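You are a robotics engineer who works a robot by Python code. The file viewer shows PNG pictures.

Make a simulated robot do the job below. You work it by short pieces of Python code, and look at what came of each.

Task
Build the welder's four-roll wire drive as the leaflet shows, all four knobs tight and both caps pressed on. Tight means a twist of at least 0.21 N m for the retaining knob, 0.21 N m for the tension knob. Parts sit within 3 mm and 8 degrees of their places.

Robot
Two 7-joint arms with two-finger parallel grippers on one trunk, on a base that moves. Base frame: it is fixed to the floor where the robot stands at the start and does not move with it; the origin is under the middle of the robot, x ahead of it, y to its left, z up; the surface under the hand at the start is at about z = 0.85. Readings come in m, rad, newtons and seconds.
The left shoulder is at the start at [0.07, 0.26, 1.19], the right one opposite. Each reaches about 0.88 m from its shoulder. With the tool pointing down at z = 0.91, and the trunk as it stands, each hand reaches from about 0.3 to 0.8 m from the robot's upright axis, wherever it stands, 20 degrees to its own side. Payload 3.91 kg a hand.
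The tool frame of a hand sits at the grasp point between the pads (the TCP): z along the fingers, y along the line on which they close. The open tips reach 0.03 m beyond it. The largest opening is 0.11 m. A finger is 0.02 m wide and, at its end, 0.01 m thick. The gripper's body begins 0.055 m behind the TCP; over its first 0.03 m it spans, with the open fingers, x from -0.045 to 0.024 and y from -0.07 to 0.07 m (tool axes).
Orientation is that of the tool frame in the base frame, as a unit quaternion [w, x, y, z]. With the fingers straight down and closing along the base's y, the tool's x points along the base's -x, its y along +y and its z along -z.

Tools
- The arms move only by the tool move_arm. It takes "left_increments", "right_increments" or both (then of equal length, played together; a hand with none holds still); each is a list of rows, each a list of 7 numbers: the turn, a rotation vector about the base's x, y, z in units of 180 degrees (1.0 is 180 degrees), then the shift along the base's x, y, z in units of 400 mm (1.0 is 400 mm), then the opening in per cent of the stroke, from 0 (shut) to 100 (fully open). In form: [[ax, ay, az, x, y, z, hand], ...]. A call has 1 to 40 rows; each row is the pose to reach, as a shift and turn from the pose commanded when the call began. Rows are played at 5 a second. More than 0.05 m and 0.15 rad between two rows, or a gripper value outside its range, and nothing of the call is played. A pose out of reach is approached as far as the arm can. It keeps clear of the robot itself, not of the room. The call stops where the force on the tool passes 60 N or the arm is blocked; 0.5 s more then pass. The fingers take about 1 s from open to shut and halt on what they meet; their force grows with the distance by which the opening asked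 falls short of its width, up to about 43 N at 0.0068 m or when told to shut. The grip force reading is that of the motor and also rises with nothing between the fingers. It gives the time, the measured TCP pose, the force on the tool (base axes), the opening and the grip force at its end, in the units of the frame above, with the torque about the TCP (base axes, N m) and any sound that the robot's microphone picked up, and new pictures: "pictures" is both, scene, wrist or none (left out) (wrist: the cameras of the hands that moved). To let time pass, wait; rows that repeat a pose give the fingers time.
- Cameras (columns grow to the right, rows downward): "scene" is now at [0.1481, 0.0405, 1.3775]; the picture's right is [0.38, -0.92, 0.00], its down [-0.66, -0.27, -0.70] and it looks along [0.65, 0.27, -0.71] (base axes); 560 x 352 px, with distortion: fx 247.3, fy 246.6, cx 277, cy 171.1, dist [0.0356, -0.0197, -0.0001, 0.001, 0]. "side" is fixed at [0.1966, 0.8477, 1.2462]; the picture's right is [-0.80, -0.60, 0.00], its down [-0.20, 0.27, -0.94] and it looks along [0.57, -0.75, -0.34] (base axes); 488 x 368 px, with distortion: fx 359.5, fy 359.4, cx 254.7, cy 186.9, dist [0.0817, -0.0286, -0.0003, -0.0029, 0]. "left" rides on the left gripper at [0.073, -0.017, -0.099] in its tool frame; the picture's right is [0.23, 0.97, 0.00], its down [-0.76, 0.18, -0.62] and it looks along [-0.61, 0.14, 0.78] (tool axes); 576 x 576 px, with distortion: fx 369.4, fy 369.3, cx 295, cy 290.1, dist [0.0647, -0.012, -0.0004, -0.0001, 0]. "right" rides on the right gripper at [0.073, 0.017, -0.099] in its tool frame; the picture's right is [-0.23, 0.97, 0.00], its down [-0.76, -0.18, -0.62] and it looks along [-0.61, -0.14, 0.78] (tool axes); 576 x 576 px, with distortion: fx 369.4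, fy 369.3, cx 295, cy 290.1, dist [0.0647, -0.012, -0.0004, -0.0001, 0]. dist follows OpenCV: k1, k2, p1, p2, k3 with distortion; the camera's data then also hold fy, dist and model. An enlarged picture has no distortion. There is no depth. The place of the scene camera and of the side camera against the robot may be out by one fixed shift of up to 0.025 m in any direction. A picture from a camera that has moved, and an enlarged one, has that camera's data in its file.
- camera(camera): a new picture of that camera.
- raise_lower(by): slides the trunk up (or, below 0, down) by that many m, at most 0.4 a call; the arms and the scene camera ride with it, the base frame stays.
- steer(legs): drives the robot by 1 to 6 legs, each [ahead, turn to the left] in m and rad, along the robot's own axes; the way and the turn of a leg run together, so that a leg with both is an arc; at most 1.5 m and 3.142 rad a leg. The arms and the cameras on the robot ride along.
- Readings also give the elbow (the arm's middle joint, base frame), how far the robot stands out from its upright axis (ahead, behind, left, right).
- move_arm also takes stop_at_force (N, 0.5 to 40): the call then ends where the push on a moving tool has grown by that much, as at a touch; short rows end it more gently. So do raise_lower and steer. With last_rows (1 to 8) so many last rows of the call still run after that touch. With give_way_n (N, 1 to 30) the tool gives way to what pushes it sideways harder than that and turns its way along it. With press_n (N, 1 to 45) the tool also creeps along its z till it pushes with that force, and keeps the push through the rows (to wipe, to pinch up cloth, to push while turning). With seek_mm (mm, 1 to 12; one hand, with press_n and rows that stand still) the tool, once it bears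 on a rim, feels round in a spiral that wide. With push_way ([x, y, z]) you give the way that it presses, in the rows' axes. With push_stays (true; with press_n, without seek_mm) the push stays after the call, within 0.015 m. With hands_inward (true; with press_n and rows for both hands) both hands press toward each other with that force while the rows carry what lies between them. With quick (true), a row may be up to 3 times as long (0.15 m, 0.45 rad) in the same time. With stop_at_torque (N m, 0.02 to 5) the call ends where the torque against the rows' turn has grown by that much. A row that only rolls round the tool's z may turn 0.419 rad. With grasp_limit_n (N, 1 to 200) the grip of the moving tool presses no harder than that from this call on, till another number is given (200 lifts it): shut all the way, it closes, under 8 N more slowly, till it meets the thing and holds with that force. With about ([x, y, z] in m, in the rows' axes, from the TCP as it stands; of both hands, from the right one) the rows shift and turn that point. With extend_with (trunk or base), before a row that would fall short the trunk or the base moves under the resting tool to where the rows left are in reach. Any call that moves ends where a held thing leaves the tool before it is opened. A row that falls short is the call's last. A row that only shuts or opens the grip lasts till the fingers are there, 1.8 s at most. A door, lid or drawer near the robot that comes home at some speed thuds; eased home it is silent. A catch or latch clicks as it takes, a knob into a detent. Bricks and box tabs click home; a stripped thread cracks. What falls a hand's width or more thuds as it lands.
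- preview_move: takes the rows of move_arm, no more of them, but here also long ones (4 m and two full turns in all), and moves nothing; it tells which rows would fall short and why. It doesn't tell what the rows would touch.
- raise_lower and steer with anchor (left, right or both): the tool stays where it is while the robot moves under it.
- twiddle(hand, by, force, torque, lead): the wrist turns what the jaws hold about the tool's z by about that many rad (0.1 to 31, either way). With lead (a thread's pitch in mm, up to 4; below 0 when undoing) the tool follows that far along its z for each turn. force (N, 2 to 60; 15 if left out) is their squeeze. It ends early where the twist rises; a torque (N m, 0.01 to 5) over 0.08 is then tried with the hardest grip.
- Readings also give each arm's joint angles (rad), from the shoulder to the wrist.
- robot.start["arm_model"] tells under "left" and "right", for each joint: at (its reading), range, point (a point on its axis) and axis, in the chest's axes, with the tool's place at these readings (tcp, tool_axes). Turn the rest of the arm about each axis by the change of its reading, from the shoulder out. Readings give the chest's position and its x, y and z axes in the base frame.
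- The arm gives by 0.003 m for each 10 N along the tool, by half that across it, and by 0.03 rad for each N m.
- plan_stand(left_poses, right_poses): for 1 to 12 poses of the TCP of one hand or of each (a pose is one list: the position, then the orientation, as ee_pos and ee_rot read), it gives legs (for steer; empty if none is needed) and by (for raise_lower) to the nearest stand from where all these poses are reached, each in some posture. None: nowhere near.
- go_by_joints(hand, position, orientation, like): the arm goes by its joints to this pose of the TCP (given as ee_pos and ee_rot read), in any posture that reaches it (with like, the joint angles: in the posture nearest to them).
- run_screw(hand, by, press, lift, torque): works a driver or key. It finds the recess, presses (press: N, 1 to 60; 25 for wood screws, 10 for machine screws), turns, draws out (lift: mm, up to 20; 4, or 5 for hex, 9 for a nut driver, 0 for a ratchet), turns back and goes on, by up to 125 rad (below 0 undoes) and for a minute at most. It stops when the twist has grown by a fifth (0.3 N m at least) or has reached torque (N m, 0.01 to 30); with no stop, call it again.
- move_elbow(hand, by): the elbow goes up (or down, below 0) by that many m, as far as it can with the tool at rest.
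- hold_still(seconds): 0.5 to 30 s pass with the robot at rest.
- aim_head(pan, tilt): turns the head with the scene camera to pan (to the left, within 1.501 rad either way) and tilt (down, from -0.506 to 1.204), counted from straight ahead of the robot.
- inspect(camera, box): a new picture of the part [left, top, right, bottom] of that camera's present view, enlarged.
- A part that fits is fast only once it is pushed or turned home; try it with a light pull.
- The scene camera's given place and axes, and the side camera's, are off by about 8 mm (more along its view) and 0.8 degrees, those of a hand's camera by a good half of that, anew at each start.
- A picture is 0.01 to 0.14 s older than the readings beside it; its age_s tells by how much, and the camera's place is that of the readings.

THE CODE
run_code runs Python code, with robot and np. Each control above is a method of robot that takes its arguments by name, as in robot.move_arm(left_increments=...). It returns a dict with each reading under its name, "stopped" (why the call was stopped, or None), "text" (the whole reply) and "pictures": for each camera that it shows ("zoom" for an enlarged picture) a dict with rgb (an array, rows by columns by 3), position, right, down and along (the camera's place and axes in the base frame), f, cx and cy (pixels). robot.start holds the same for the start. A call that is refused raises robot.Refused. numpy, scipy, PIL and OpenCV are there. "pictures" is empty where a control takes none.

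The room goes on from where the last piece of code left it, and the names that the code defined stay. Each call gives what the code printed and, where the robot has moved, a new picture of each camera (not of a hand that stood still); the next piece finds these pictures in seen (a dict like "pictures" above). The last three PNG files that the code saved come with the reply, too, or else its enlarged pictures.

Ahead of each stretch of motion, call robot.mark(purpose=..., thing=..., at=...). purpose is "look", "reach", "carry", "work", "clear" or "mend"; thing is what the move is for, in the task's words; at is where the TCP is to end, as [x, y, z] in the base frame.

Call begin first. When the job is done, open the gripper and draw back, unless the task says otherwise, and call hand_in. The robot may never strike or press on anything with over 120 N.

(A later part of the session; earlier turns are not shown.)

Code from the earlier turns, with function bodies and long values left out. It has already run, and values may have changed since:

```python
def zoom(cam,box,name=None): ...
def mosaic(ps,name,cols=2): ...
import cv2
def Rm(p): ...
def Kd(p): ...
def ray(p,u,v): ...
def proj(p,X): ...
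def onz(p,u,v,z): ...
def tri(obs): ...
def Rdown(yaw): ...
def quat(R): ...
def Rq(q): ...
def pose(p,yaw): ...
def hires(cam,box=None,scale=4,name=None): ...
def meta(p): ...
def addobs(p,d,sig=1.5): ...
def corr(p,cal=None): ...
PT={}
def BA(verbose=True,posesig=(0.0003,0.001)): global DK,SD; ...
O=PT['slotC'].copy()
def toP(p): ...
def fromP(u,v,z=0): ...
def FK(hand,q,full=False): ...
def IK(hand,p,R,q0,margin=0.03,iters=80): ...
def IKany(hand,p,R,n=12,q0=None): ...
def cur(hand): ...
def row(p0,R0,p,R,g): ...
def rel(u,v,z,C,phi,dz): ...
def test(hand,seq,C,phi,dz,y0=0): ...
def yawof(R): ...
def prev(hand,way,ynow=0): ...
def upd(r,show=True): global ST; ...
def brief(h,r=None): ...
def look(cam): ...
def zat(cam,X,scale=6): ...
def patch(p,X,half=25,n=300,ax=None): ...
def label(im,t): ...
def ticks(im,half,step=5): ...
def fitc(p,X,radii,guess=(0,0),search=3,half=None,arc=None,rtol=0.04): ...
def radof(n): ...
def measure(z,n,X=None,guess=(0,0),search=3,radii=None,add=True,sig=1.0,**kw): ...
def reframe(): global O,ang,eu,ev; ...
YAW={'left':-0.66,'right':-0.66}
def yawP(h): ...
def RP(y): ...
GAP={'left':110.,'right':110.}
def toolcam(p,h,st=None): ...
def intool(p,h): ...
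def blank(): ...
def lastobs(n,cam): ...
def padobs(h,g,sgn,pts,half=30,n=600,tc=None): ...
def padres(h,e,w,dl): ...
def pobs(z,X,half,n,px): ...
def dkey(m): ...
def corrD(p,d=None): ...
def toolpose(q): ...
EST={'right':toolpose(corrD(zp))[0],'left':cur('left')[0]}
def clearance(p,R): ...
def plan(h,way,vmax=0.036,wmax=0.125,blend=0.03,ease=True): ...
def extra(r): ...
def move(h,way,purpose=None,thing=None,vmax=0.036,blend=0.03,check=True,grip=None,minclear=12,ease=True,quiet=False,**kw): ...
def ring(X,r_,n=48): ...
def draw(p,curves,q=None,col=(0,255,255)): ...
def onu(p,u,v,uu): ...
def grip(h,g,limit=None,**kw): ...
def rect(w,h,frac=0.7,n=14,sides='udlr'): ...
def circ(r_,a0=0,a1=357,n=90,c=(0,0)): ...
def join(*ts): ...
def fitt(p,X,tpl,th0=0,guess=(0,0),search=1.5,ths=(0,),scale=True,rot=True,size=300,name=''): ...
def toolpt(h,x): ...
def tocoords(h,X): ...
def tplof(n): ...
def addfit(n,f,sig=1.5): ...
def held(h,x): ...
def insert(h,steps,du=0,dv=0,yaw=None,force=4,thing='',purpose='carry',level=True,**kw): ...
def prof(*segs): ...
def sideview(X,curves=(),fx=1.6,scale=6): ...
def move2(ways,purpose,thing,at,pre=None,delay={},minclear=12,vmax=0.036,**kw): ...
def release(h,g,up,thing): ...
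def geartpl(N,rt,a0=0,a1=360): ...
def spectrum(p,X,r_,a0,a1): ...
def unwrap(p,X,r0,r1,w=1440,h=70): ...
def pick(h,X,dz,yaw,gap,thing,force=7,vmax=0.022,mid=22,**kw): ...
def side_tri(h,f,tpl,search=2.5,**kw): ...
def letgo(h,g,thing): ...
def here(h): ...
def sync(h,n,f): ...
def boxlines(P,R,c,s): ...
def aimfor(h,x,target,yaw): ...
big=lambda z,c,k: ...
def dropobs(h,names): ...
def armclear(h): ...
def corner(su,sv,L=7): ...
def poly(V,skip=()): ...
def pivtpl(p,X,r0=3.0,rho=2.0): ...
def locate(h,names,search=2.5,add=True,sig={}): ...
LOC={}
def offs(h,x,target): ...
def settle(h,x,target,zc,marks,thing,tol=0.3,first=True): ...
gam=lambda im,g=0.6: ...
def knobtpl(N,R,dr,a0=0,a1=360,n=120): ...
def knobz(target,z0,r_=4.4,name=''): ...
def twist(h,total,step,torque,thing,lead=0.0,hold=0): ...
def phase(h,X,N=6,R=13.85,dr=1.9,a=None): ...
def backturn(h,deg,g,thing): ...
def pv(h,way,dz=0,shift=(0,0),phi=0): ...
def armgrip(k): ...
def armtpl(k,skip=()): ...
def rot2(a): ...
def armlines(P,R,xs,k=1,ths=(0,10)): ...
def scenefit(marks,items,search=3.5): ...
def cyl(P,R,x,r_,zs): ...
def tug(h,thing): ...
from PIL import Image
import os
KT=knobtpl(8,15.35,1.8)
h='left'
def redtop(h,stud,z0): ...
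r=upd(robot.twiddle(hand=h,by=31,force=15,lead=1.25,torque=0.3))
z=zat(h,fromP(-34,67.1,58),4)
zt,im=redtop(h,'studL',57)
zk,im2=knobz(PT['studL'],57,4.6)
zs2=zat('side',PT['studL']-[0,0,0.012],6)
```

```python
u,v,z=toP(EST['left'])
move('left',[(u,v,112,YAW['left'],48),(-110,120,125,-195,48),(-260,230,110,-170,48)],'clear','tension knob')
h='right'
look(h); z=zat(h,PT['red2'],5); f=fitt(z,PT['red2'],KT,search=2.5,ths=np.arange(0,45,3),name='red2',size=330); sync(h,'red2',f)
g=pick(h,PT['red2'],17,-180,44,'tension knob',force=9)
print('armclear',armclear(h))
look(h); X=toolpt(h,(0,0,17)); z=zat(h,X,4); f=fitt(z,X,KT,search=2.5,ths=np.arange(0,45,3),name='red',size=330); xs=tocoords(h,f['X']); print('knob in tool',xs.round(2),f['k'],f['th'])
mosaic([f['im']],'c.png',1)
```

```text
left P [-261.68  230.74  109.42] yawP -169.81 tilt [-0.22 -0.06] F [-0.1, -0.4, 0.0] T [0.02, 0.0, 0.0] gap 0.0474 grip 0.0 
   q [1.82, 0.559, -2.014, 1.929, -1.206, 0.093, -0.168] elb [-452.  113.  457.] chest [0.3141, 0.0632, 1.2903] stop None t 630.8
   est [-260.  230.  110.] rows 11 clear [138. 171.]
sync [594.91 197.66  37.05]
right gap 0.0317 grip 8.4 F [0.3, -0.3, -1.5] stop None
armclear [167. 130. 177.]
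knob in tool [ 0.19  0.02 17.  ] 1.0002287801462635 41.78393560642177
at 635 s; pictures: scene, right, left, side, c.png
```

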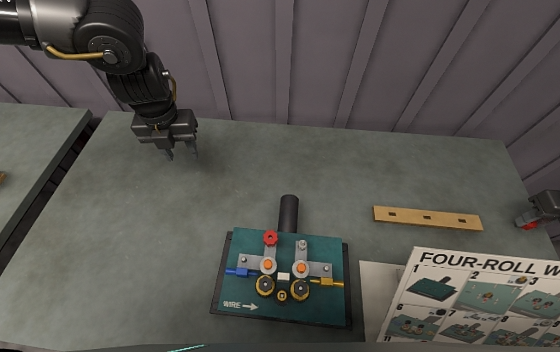

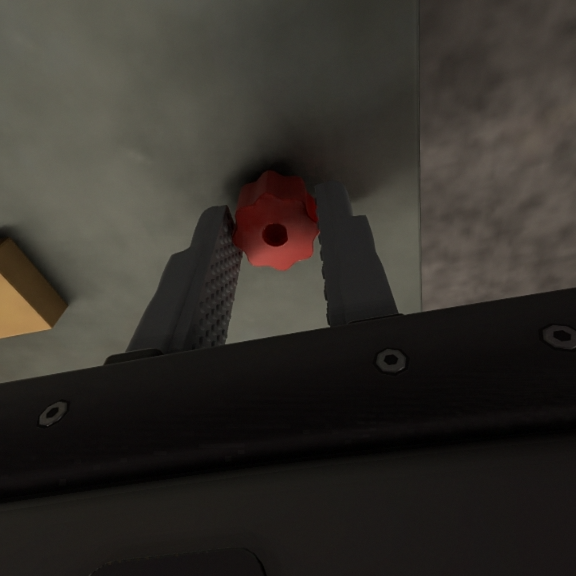

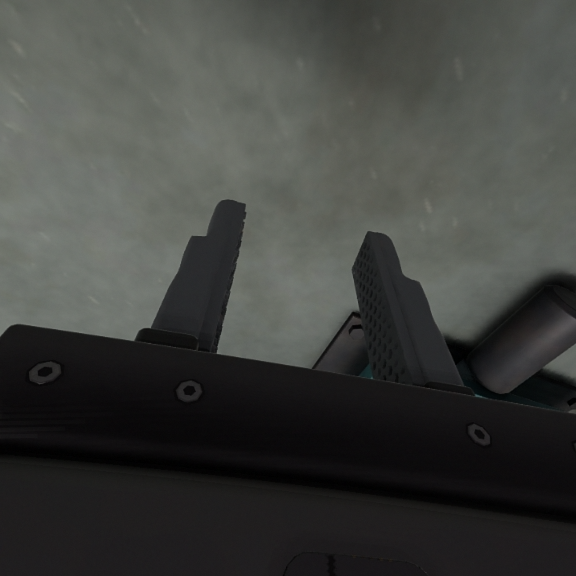

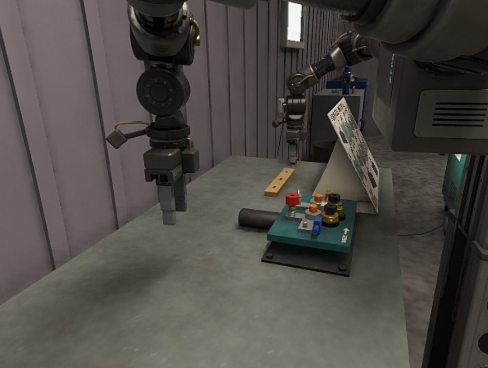

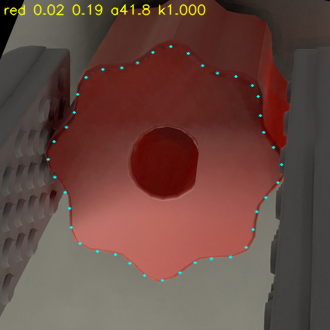

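```python
zk,_=knobz(PT['studL'],57.5,4.6)
u,v,z=toP(EST[h]); vt=67.1-xs[0]
move(h,[(u,v+3,55,-180,None),(480,240,105,-180,None),(190,215,113,-180,None),(42,80,110,-180,None),(34.1,vt,104,-180,None),(34.1,vt,97,-180,None)],'carry','tension knob')
mk=['pivR','pivL','cBR']
ims=locate(h,mk,search=3,add=False)
X=toolpt(h,xs); z=zat(h,X,4); f2=fitt(z,X,KT,search=2,th0=f['th'],name='red',size=330); xs2=tocoords(h,f2['X']); print('knob in tool',xs2.round(2),f2['k'],f2['th'])
look('side'); zs2=zat('side',PT['studR']+[0,0,0.005],6)
mosaic(ims,'a.png',6); mosaic([f2['im'],zs2['rgb']],'b.png',2)
```

```text
knob top [-34.07  67.35  58.18]
right P [33.02 65.59 94.42] yawP -179.99 tilt [0.08 0.24] F [0.3, 0.0, -0.8] T [0.01, 0.03, -0.05] gap 0.0317 grip 8.5 
   q [1.754, -0.072, -1.878, 2.342, -1.21, -0.086, 0.913] elb [179. 227. 444.] chest [0.3143, 0.0643, 1.2924] stop None t 639.4
   est [34.1  66.91 97.  ] rows 22 clear [ 50. 168.]
right tool [33.88 66.47 95.47] was [34.1  66.91 97.  ] yaw -180.03 tilt [-0.1   0.09] d [-1.1 -0.3  0.7 -0.2  0.8 -1.3] res px {'pivR': [-3.0, -1.0], 'pivL': [-1.0, -2.0], 'cBR': [1.0, 1.0]}
knob in tool [ 0.32  0.09 17.  ] 1.0058016647667778 42.338517778997335
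at 639 s; pictures: scene, right, side, a.png, b.png
```

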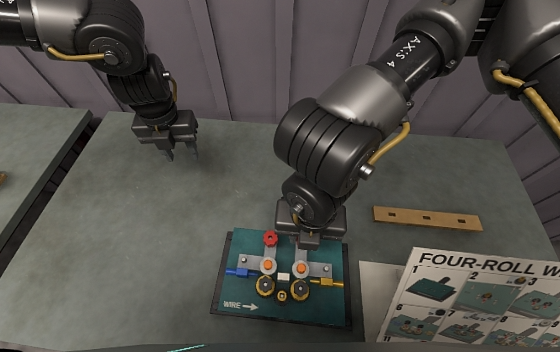

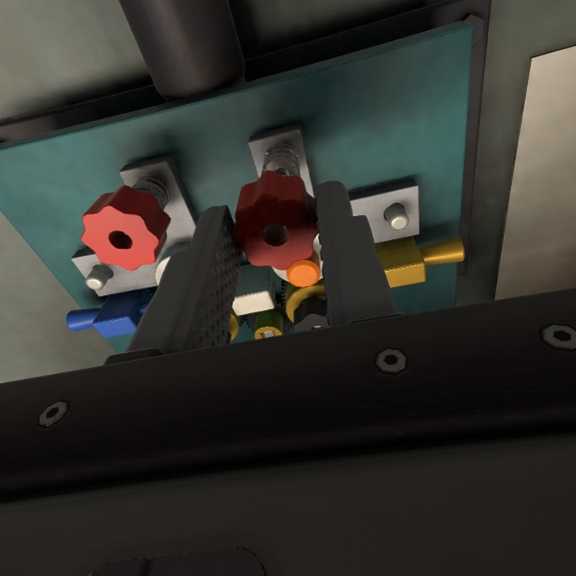

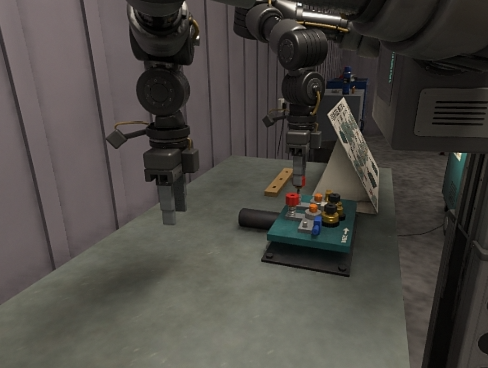

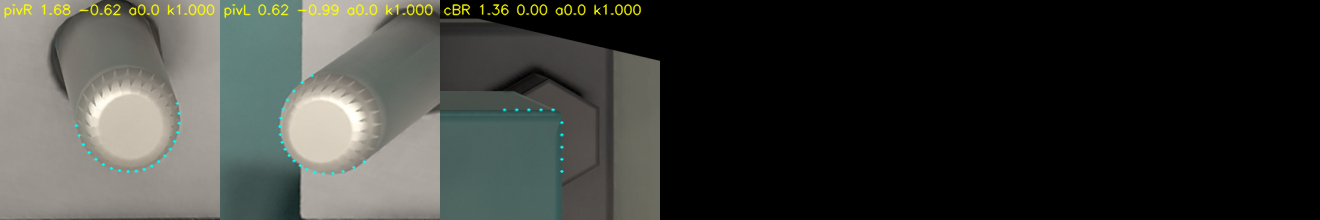

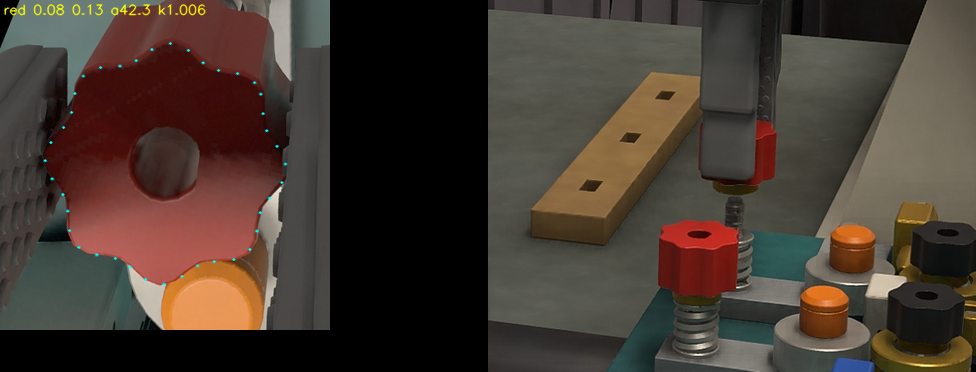

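```python
mk=['pivR','pivL','cBR','capR']
ims=locate(h,mk,search=3,add=False)
xb=(0.2,0.06,43.1)
d=offs(h,xb,PT['studR']); up=held(h,xb)[2]-47.9; print(d,up)
if np.hypot(*d[:2])>0.45: d,up=settle(h,xb,PT['studR'],47.9,mk,'tension knob')
if np.hypot(*d[:2])<0.8 and LOC[h]<7:
    r=insert(h,prof((0.5,0.5),(up+16,1.0)),du=d[0],dv=d[1],thing='tension knob',force=4,level=False)
    ims=locate(h,['pivR','cBR','capR'],search=3,add=False)
    X=toolpt(h,xs2); z=zat(h,X,4); f3=fitt(z,X,KT,search=2,th0=f2['th'],name='red',size=330); xs3=tocoords(h,f3['X']); print('knob in tool',xs3.round(2),f3['k'],f3['th'],'top',held(h,xs3).round(2))
    look('side'); zs2=zat('side',PT['studR'],6); mosaic([f3['im'],zs2['rgb']],'b.png')
mosaic(ims,'a.png',5)
```

```text
right tool [33.91 66.52 95.21] was [33.88 66.47 95.47] yaw -180.06 tilt [-0.11  0.08] d [-1.1 -0.5  0.9 -0.2  1.  -1.9] res px {'pivR': [-3.0, 0.0], 'pivL': [-2.0, 0.0], 'cBR': [1.0, 1.0], 'capR': [-0.0, -2.0]}
[ 0.3046  0.4889 -4.1731] 4.205593275336035
off [0.3  0.49] above rim 4.2
right tool [33.88 67.54 93.76] was [34.22 67.01 92.2 ] yaw -179.98 tilt [-0.13  0.11] d [ 0.5  0.3  0.7 -0.2 -0.2 -0.5] res px {'pivR': [-2.0, -3.0], 'pivL': [1.0, -4.0], 'cBR': [0.0, 0.0], 'capR': [0.0, 2.0]}
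off [ 0.35 -0.51] above rim 2.8
right tool [33.94 67.88 93.03] was [34.23 67.03 93.36] yaw -180.03 tilt [-0.14  0.12] d [ 0.6 -0.1  1.   0.   0.5 -0.6] res px {'pivR': [-3.0, -1.0], 'pivL': [-2.0, -1.0], 'cBR': [0.0, 1.0], 'capR': [1.0, -0.0]}
final off [ 0.3  -0.85] above rim 2.0
at 641 s; pictures: scene, side, a.png
```

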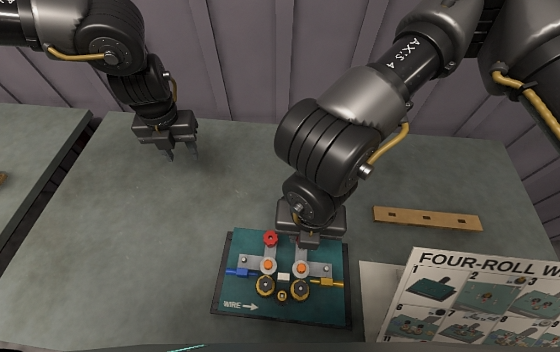

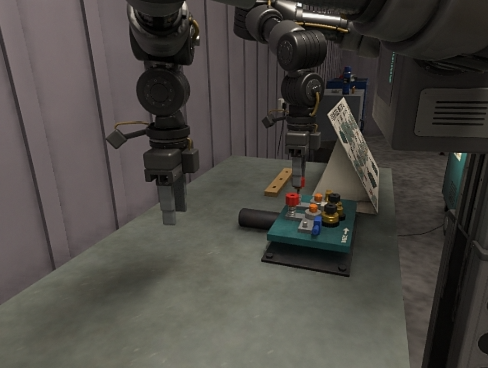

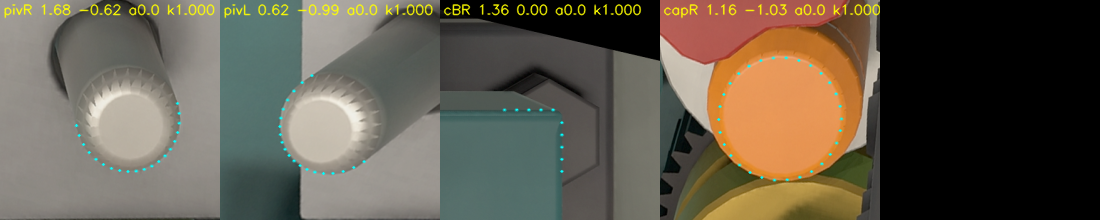

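```python
r=insert(h,prof((up+16,1.0)),du=d[0],dv=d[1],thing='tension knob',force=4,level=False)
ims=locate(h,['pivR','cBR','capR'],search=3,add=False)
X=toolpt(h,xs2); z=zat(h,X,4); f3=fitt(z,X,KT,search=2,th0=f2['th'],name='red',size=330); xs3=tocoords(h,f3['X']); print('knob in tool',xs3.round(2),f3['k'],f3['th'],'top',held(h,xs3).round(2))
look('side'); zs2=zat('side',PT['studR'],6); mosaic([f3['im'],zs2['rgb']],'b.png')
```

```text
right P [32.36 66.13 78.42] yawP -179.99 tilt [0.08 0.24] F [0.7, -0.1, 1.4] T [-0.04, -0.03, 0.01] gap 0.0317 grip 8.3 
   q [1.714, -0.075, -1.909, 2.323, -1.213, -0.127, 0.892] elb [179. 233. 432.] chest [0.313, 0.0644, 1.2915] stop stopped in row 15 (right hand): the force on the tool changed by as much as was asked; the commanded pose now lies on the row's line, as far along as the tool got t 644.0
   est [34.24 67.04 78.42]
   >> ["stopped in row 15 (right hand): the force on the tool changed by as much as was asked; the commanded pose now lies on the row's line, as far along as the tool got"]
right tool [34.13 66.2  79.31] was [34.24 67.04 78.42] yaw -179.97 tilt [-0.02 -0.01] d [-0.3 -0.3  0.4 -0.4  0.4 -1.8] res px {'pivR': [-3.0, -1.0], 'cBR': [1.0, 1.0], 'capR': [-1.0, -1.0]}
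knob in tool [ 0.43  0.05 17.  ] 0.997096546662408 42.46536470288409 top [34.18 66.62 62.31]
at 644 s; pictures: scene, right, side, b.png
```

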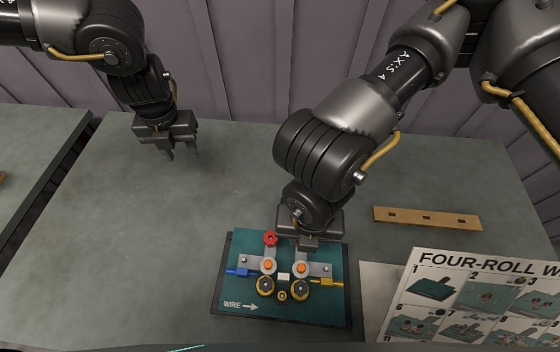

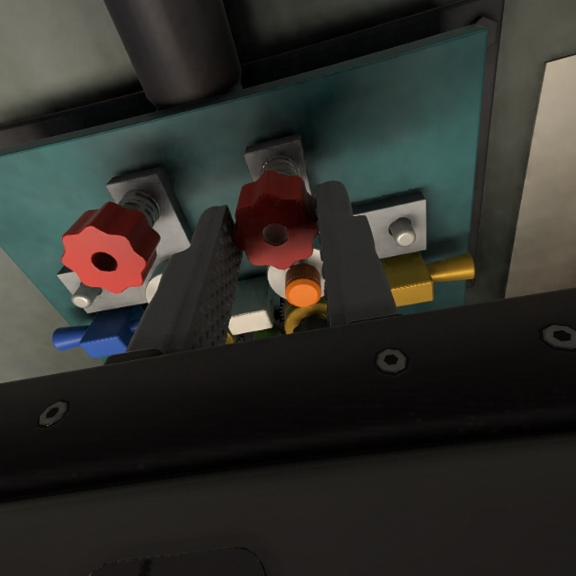

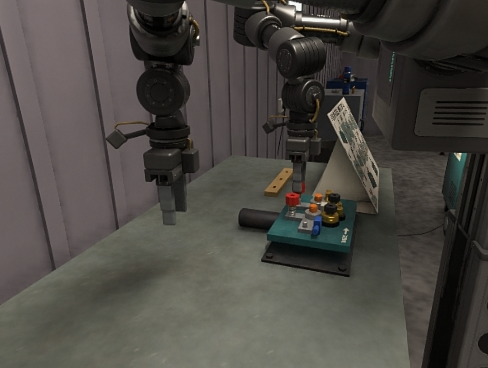

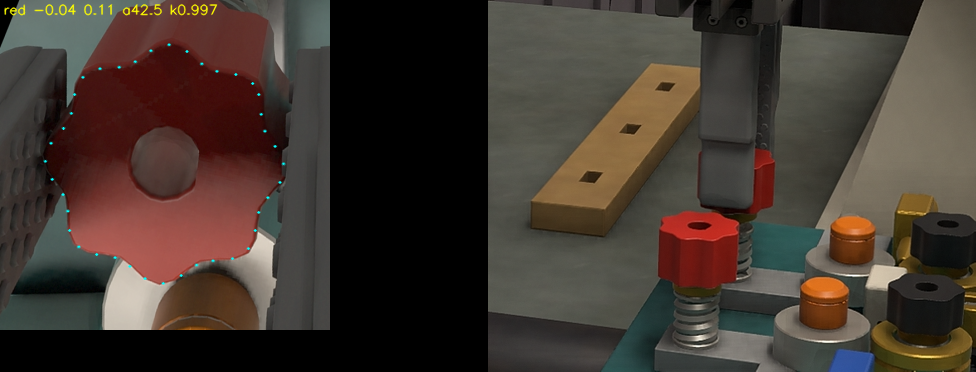

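```python
cl=[clearance(fromP(34,67,72),RP(y))[0] for y in range(-60,-421,-30)]; print(np.round(cl))
assert min(cl)>15
robot.mark(purpose='work',thing='tension knob',at=[float(a) for a in EST[h]-[0,0,0.005]])
r=upd(robot.move_arm(right_increments=[[0,0,0,0,0,0,29.5/1.1]],grasp_limit_n=200)); brief(h)
r=upd(robot.twiddle(hand=h,by=31,force=15,lead=1.25,torque=0.3)); print(r['text'][-200:]); print(r['stopped']); brief(h)
look('side'); zs2=zat('side',PT['studR'],6); look(h); z=zat(h,fromP(34,67.1,59),4); mosaic([z['rgb'],zs2['rgb']],'b.png')
```

```text
[ 68.  96. 103.  75.  70.  77.  66.  31.  34.  50.  75.  79.  68.]
right P [32.36 66.13 78.42] yawP -179.99 tilt [0.08 0.24] F [-0.2, -0.8, 0.5] T [-0.01, -0.02, -0.01] gap 0.0317 grip 8.1 
   q [1.714, -0.075, -1.909, 2.323, -1.213, -0.127, 0.892] elb [179. 233. 432.] chest [0.313, 0.0644, 1.2915] stop None t 644.3
 0.323]
chest position: [0.3129, 0.0644, 1.2944]
chest axes: [[0.9064, 0.4225, -0.0002], [-0.4225, 0.9064, -0.0001], [0.0001, 0.0002, 1.0]]
head pan, tilt: [0.0, 1.0]
fingers rolled: 17.453
strokes: 7
None
right P [32.67 67.08 74.32] yawP 78.70 tilt [-0.24 -0.1 ] F [0.0, 0.2, -0.1] T [-0.02, -0.01, -0.02] gap 0.0484 grip 0.0 
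   q [1.541, -0.035, -1.752, 2.313, -1.459, -0.14, 2.653] elb [192. 235. 372.] chest [0.3129, 0.0644, 1.2944] stop None t 705.7
at 706 s; pictures: scene, right, side, b.png
```

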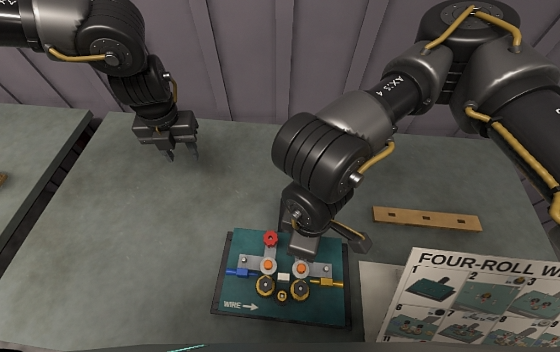

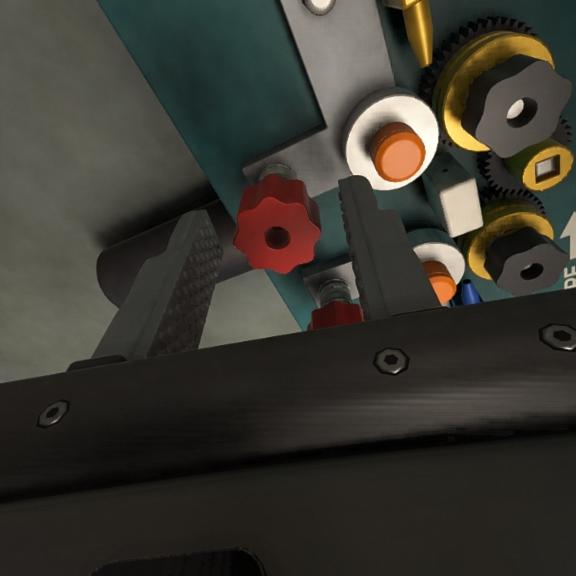

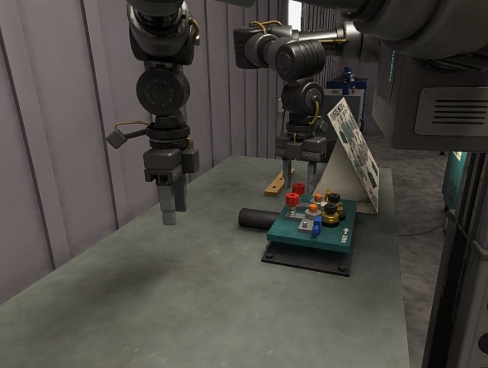

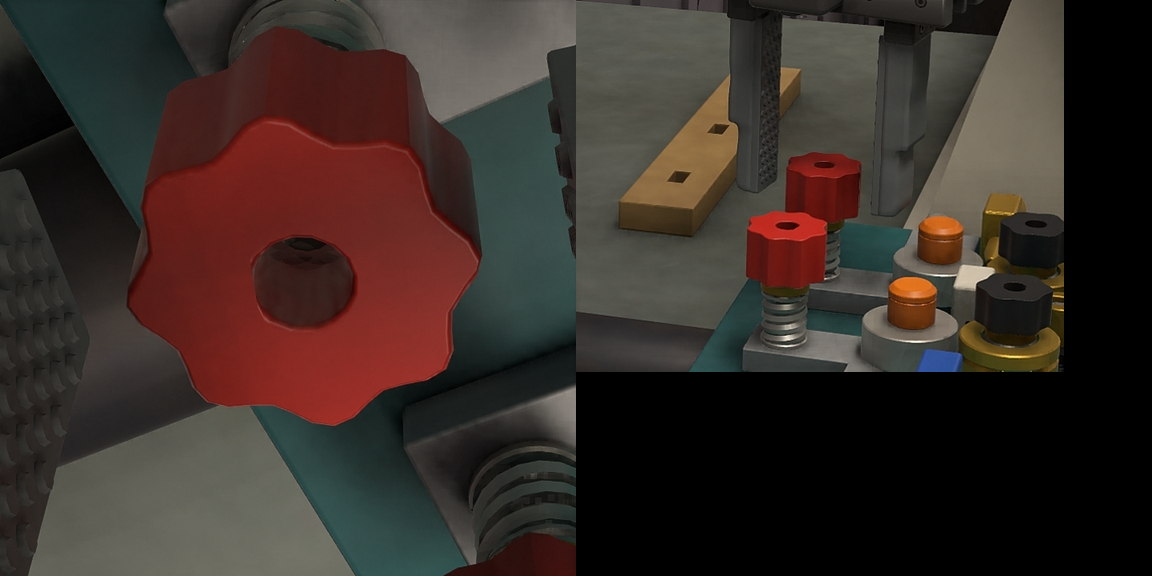

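```python
YAW[h]=-281; yawP(h); EST[h]=cur(h)[0]; GAP[h]=48.4
knobz(PT['studR'],58.5,4.6)
robot.mark(purpose='work',thing='tension knob',at=[float(a) for a in EST[h]-[0,0,0.002]])
r=upd(robot.twiddle(hand=h,by=31,force=15,lead=1.25,torque=0.3)); print(r['text'][-200:]); print(r['stopped']); brief(h)
knobz(PT['studR'],58,4.6)
look('side'); zs2=zat('side',PT['studR'],6); look(h); z=zat(h,fromP(34,67.1,58),4); mosaic([z['rgb'],zs2['rgb']],'b.png')
```

```text
knob top [34.18 67.31 59.64]
 [[0.9064, 0.4225, -0.0002], [-0.4225, 0.9064, -0.0001], [0.0001, 0.0002, 1.0]]
head pan, tilt: [0.0, 1.0]
fingers rolled: 8.011
strokes: 5
stopped: the twist at the wrist rose to the torque asked for
the twist at the wrist rose to the torque asked for
right P [34.13 67.33 72.22] yawP 157.81 tilt [0.13 0.34] F [0.0, 0.0, 0.0] T [-0.01, 0.05, -0.02] gap 0.0478 grip 0.0 
   q [1.52, -0.03, -1.737, 2.309, -1.48, -0.147, 1.267] elb [193. 233. 364.] chest [0.3129, 0.0644, 1.2944] stop the twist at the wrist rose to the torque asked for t 753.2
knob top [34.15 67.45 58.07]
at 753 s; pictures: scene, right, side, b.png
```

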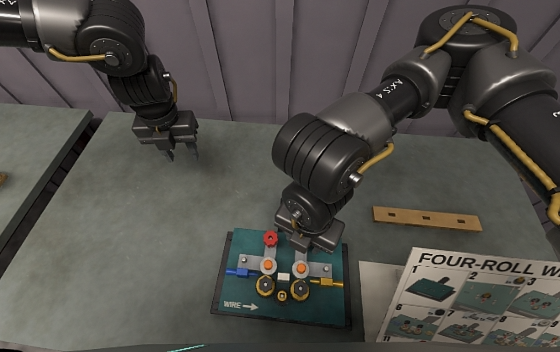

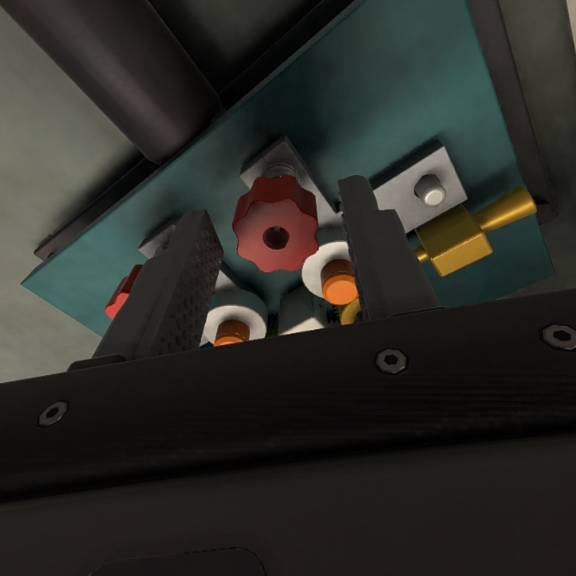

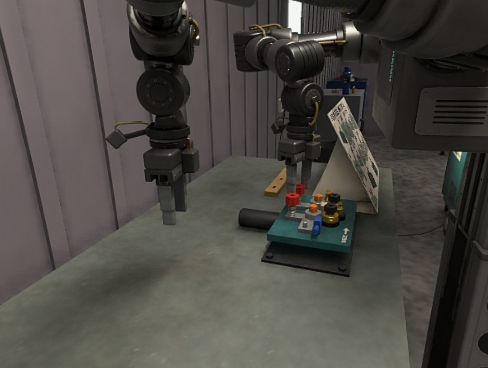

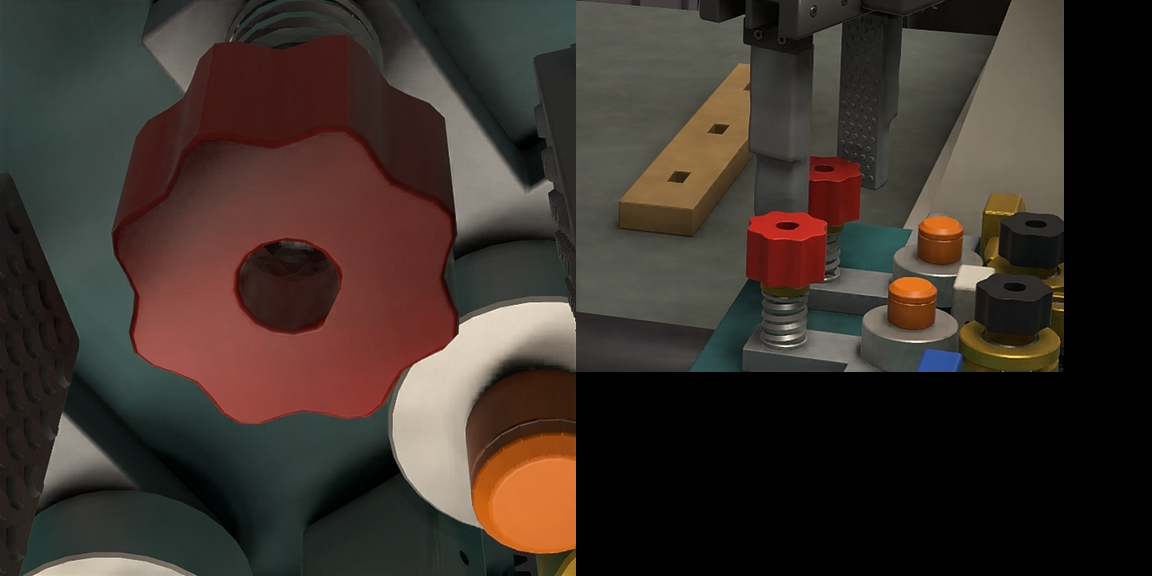

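```python
YAW[h]=-202; yawP(h); EST[h]=cur(h)[0]; GAP[h]=47.8
u,v,z=toP(EST[h])
move(h,[(u,v,115,YAW[h],48),(90,170,135,YAW[h],48),(200,270,140,YAW[h],48)],'clear','tension knob')
print(armclear(h))
look('scene'); a=zat('scene',fromP(0,15,20),3.2); look('side'); b=zat('side',fromP(0,15,20),3.5)
A=cv2.resize(a['rgb'],None,fx=2,fy=2,interpolation=cv2.INTER_CUBIC); B=cv2.resize(b['rgb'],None,fx=2,fy=2,interpolation=cv2.INTER_CUBIC)
mosaic([A,B],'a.png',2)
import glob; print([f for f in sorted(glob.glob('*.png')) if 'zoom' not in f][:200])
```

```text
right P [198.39 270.58 142.02] yawP 157.93 tilt [-0.12 -0.11] F [-0.2, 0.7, 0.3] T [-0.02, -0.01, -0.02] gap 0.0478 grip 0.0 
   q [1.876, 0.552, -1.986, 2.0, -1.241, 0.131, 0.346] elb [415. 209. 482.] chest [0.3137, 0.0638, 1.2964] stop None t 755.8
   est [200. 270. 140.] rows 11 clear [ 68. 129.]
[214. 306. 273.]
['a.png', 'b.png', 'b1.png', 'b2.png', 'c.png', 'z.png']
at 756 s; pictures: scene, right, side
```

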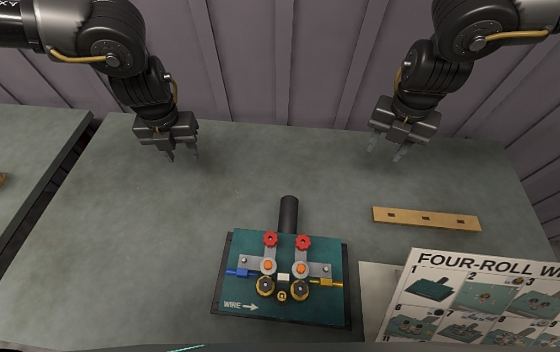

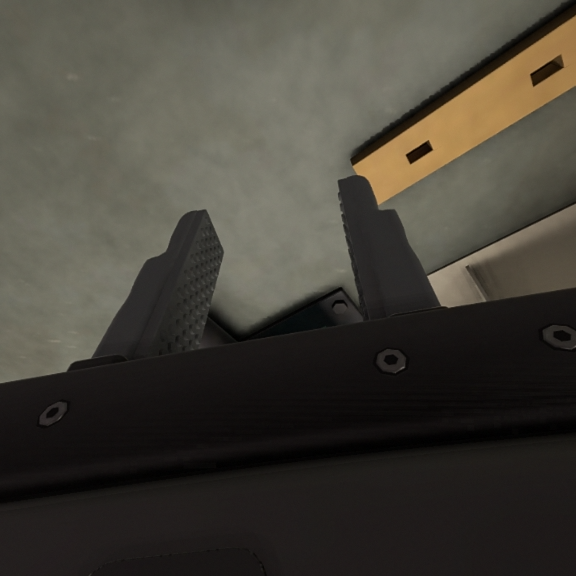

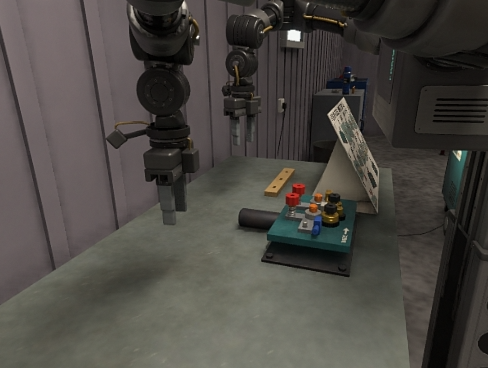

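View /workdir/runs/start0/a.png

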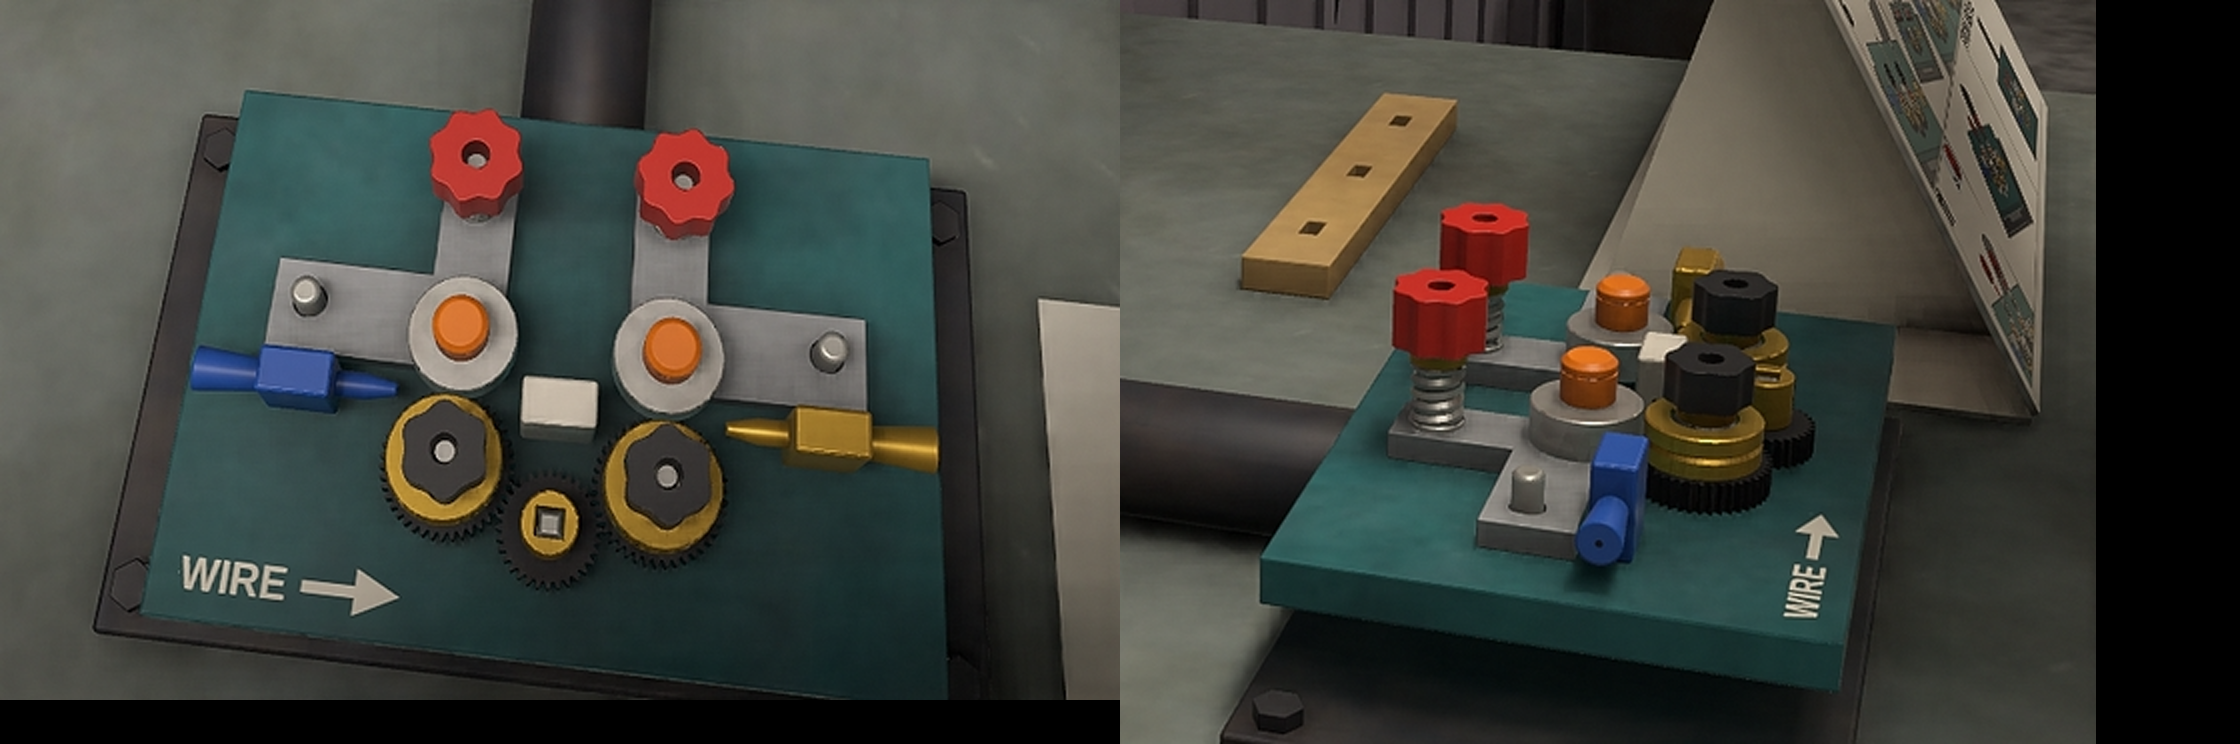

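```python
out,ims=scenefit(['cBL','cBR'],{'capL':(PT['capL'],circ(7.0)),'capR':(PT['capR'],circ(7.0)),'kL':(PT['kL'],circ(4.4)),'kR':(PT['kR'],circ(4.4)),'rL':(fromP(-34,67.1,58),circ(4.6)),'rR':(fromP(34.1,67.1,58),circ(4.6))})
for n,z0,r_ in (('capL',39.6,7),('capR',39.6,7),('kL',43.8,4.4),('kR',43.8,4.4),('studL',58,4.6),('studR',58,4.6)): print(n,end=' '); knobz(PT[n],z0,r_)
p=robot.inspect(camera='scene',box=[380,245,560,352])['pictures']['zoom']
Image.fromarray(cv2.resize(p['rgb'],None,fx=2,fy=2,interpolation=cv2.INTER_CUBIC)).save('c.png')
```

```text
scene offset [-0.93  0.26  0.  ] spread [0.   0.09 0.  ]
capL [-33.67  18.36  39.6 ]
capR [34.08 18.28 39.6 ]
kL [-33.95 -19.22  43.8 ]
kR [ 34.2  -19.06  43.75]
rL [-34.04  66.91  58.  ]
rR [33.98 67.01 58.  ]
capL knob top [-33.71  18.44  40.13]
capR knob top [34.   18.81 39.78]
kL knob top [-34.03 -19.22  43.75]
kR knob top [ 34.18 -19.15  43.66]
studL knob top [-34.08  67.36  58.18]
studR knob top [34.23 67.04 57.79]
at 756 s; pictures: c.png
```

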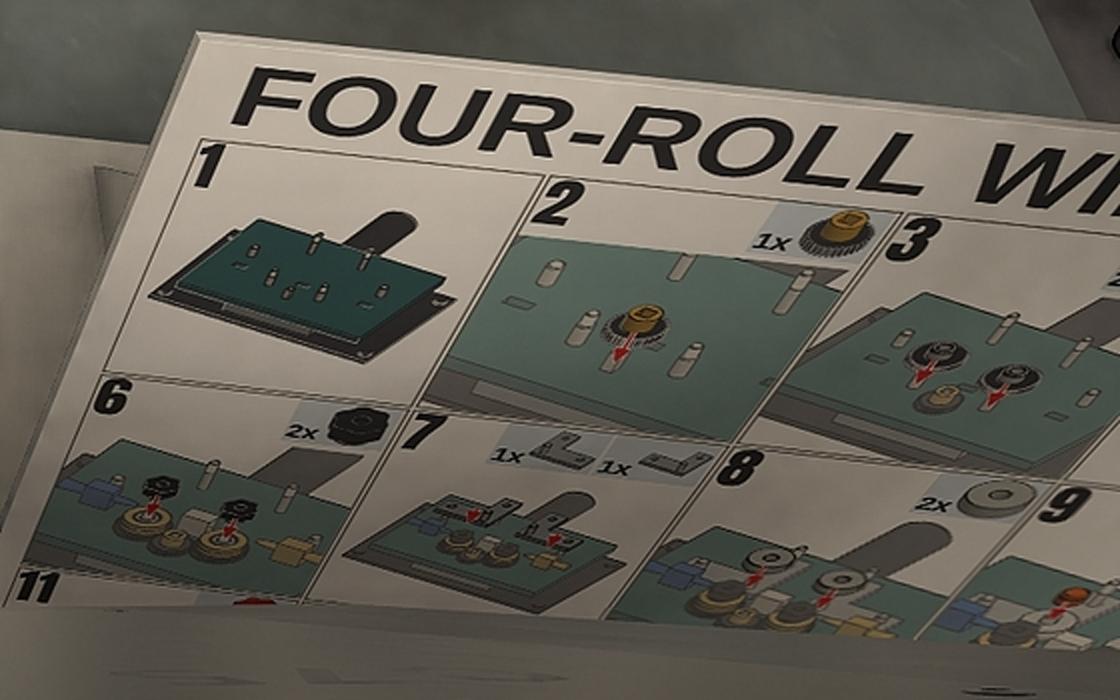

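```python
fs=sorted(glob.glob('**/*zoom*.png',recursive=True),key=lambda s:int(''.join(c for c in os.path.basename(s) if c.isdigit()) or 0)); print(len(fs),fs[:40])
ims=[np.array(Image.open(f).convert('RGB').resize((336,211))) for f in fs[:36]]
if ims: mosaic(ims,'c.png',6)
else: blank()
```

```text
763 ['pics/002_zoom.png', 'pics/003_zoom.png', 'pics/004_zoom.png', 'pics/005_zoom.png', 'pics/006_zoom.png', 'pics/007_zoom.png', 'pics/008_zoom.png', 'pics/009_zoom.png', 'pics/010_zoom.png', 'pics/011_zoom.png', 'pics/012_zoom.png', 'pics/013_zoom.png', 'pics/014_zoom.png', 'pics/015_zoom.png', 'pics/016_zoom.png', 'pics/017_zoom.png', 'pics/018_zoom.png', 'pics/019_zoom.png', 'pics/020_zoom.png', 'pics/021_zoom.png', 'pics/022_zoom.png', 'pics/023_zoom.png', 'pics/024_zoom.png', 'pics/025_zoom.png', 'pics/026_zoom.png', 'pics/027_zoom.png', 'pics/028_zoom.png', 'pics/029_zoom.png', 'pics/030_zoom.png', 'pics/031_zoom.png', 'pics/032_zoom.png', 'pics/033_zoom.png', 'pics/034_zoom.png', 'pics/035_zoom.png', 'pics/043_zoom.png', 'pics/044_zoom.png', 'pics/045_zoom.png', 'pics/046_zoom.png', 'pics/047_zoom.png', 'pics/048_zoom.png']
at 756 s; pictures: none, as the robot has not moved
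```

View /workdir/runs/start0/c.png

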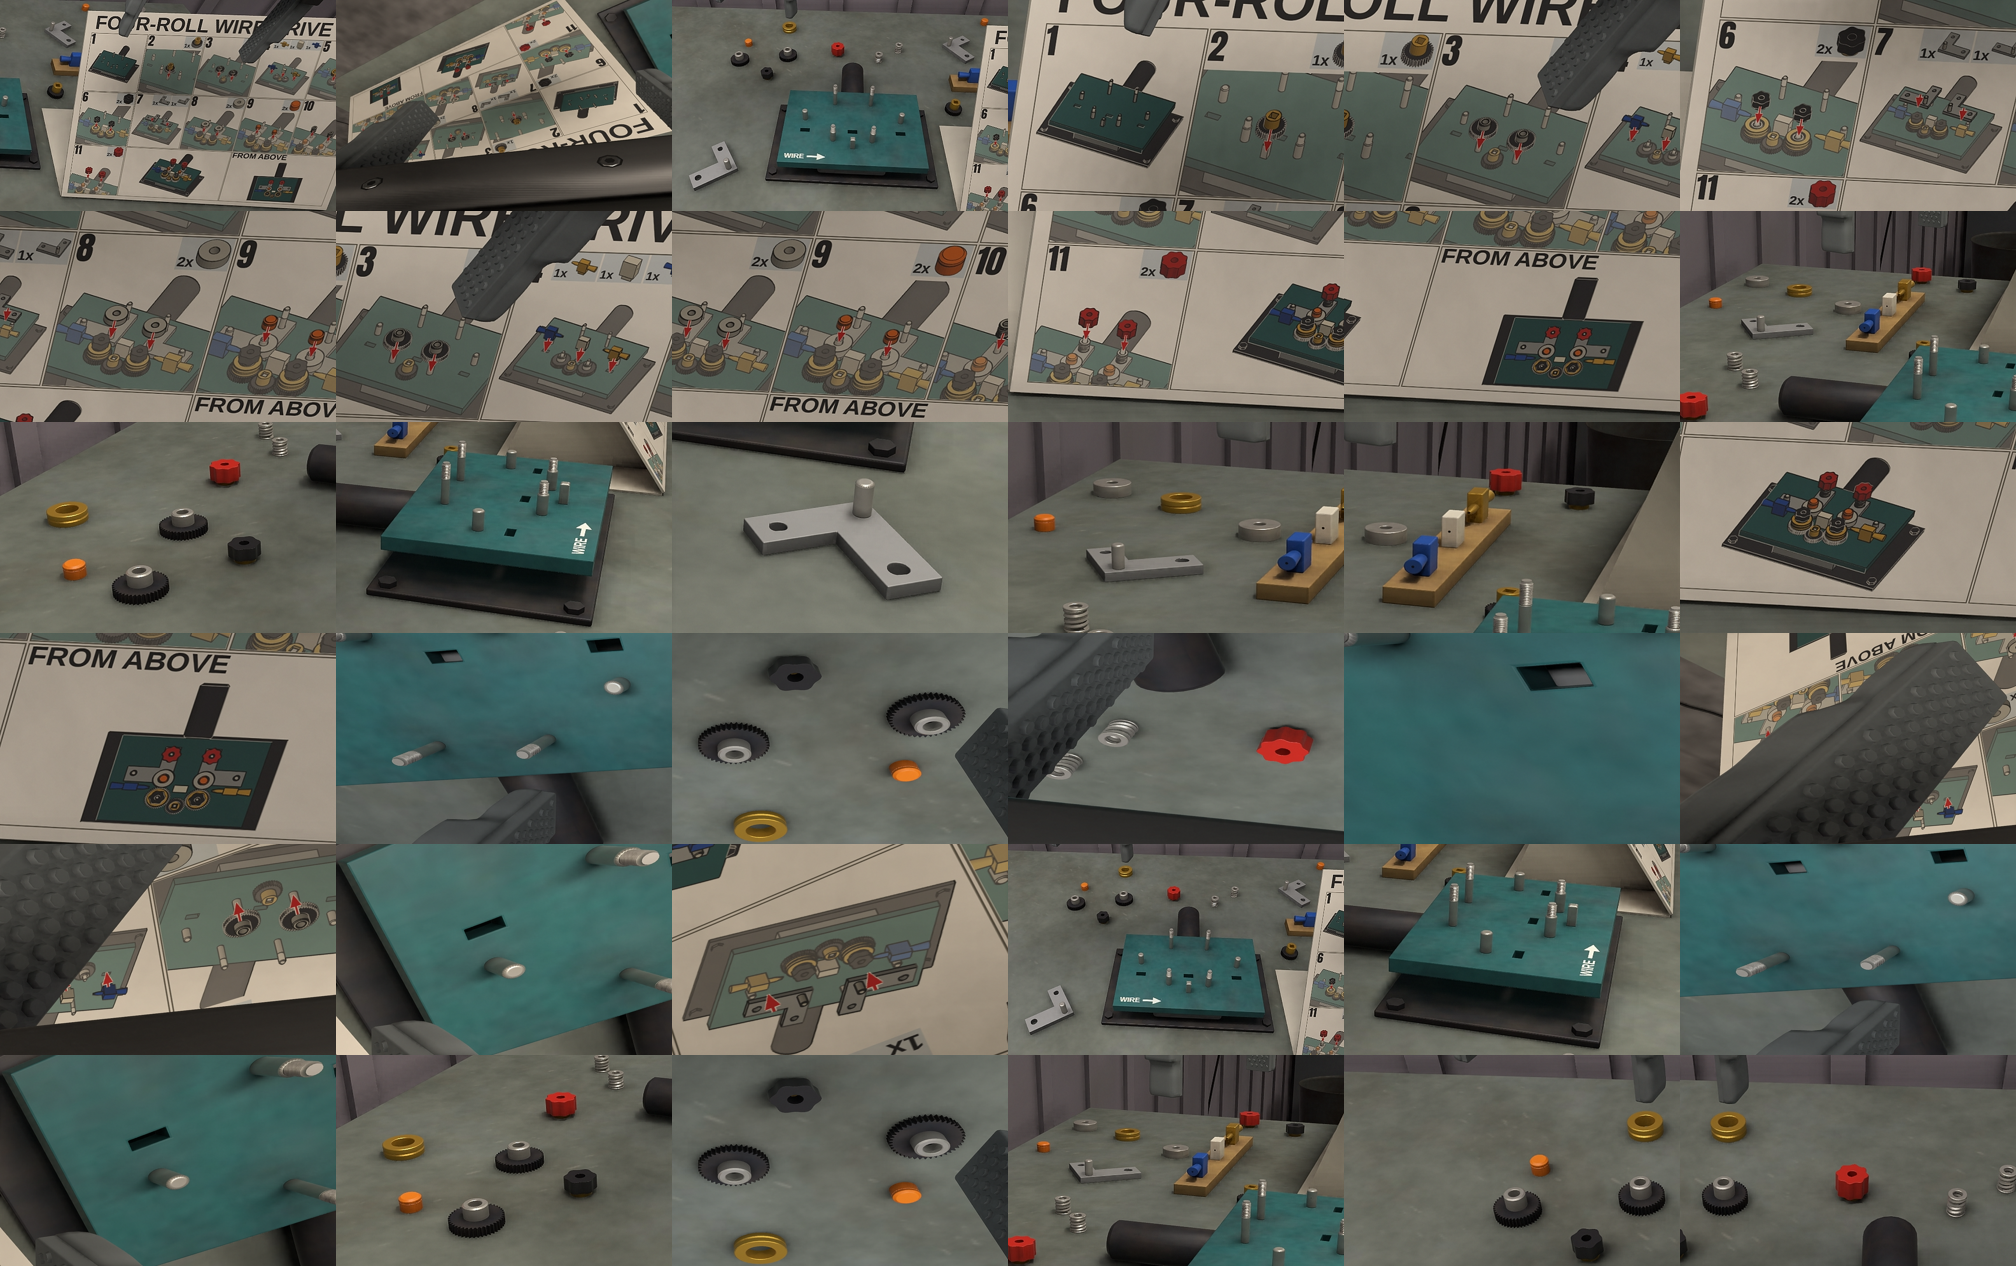

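Request:
hand_in()

```text
Handed in.
```

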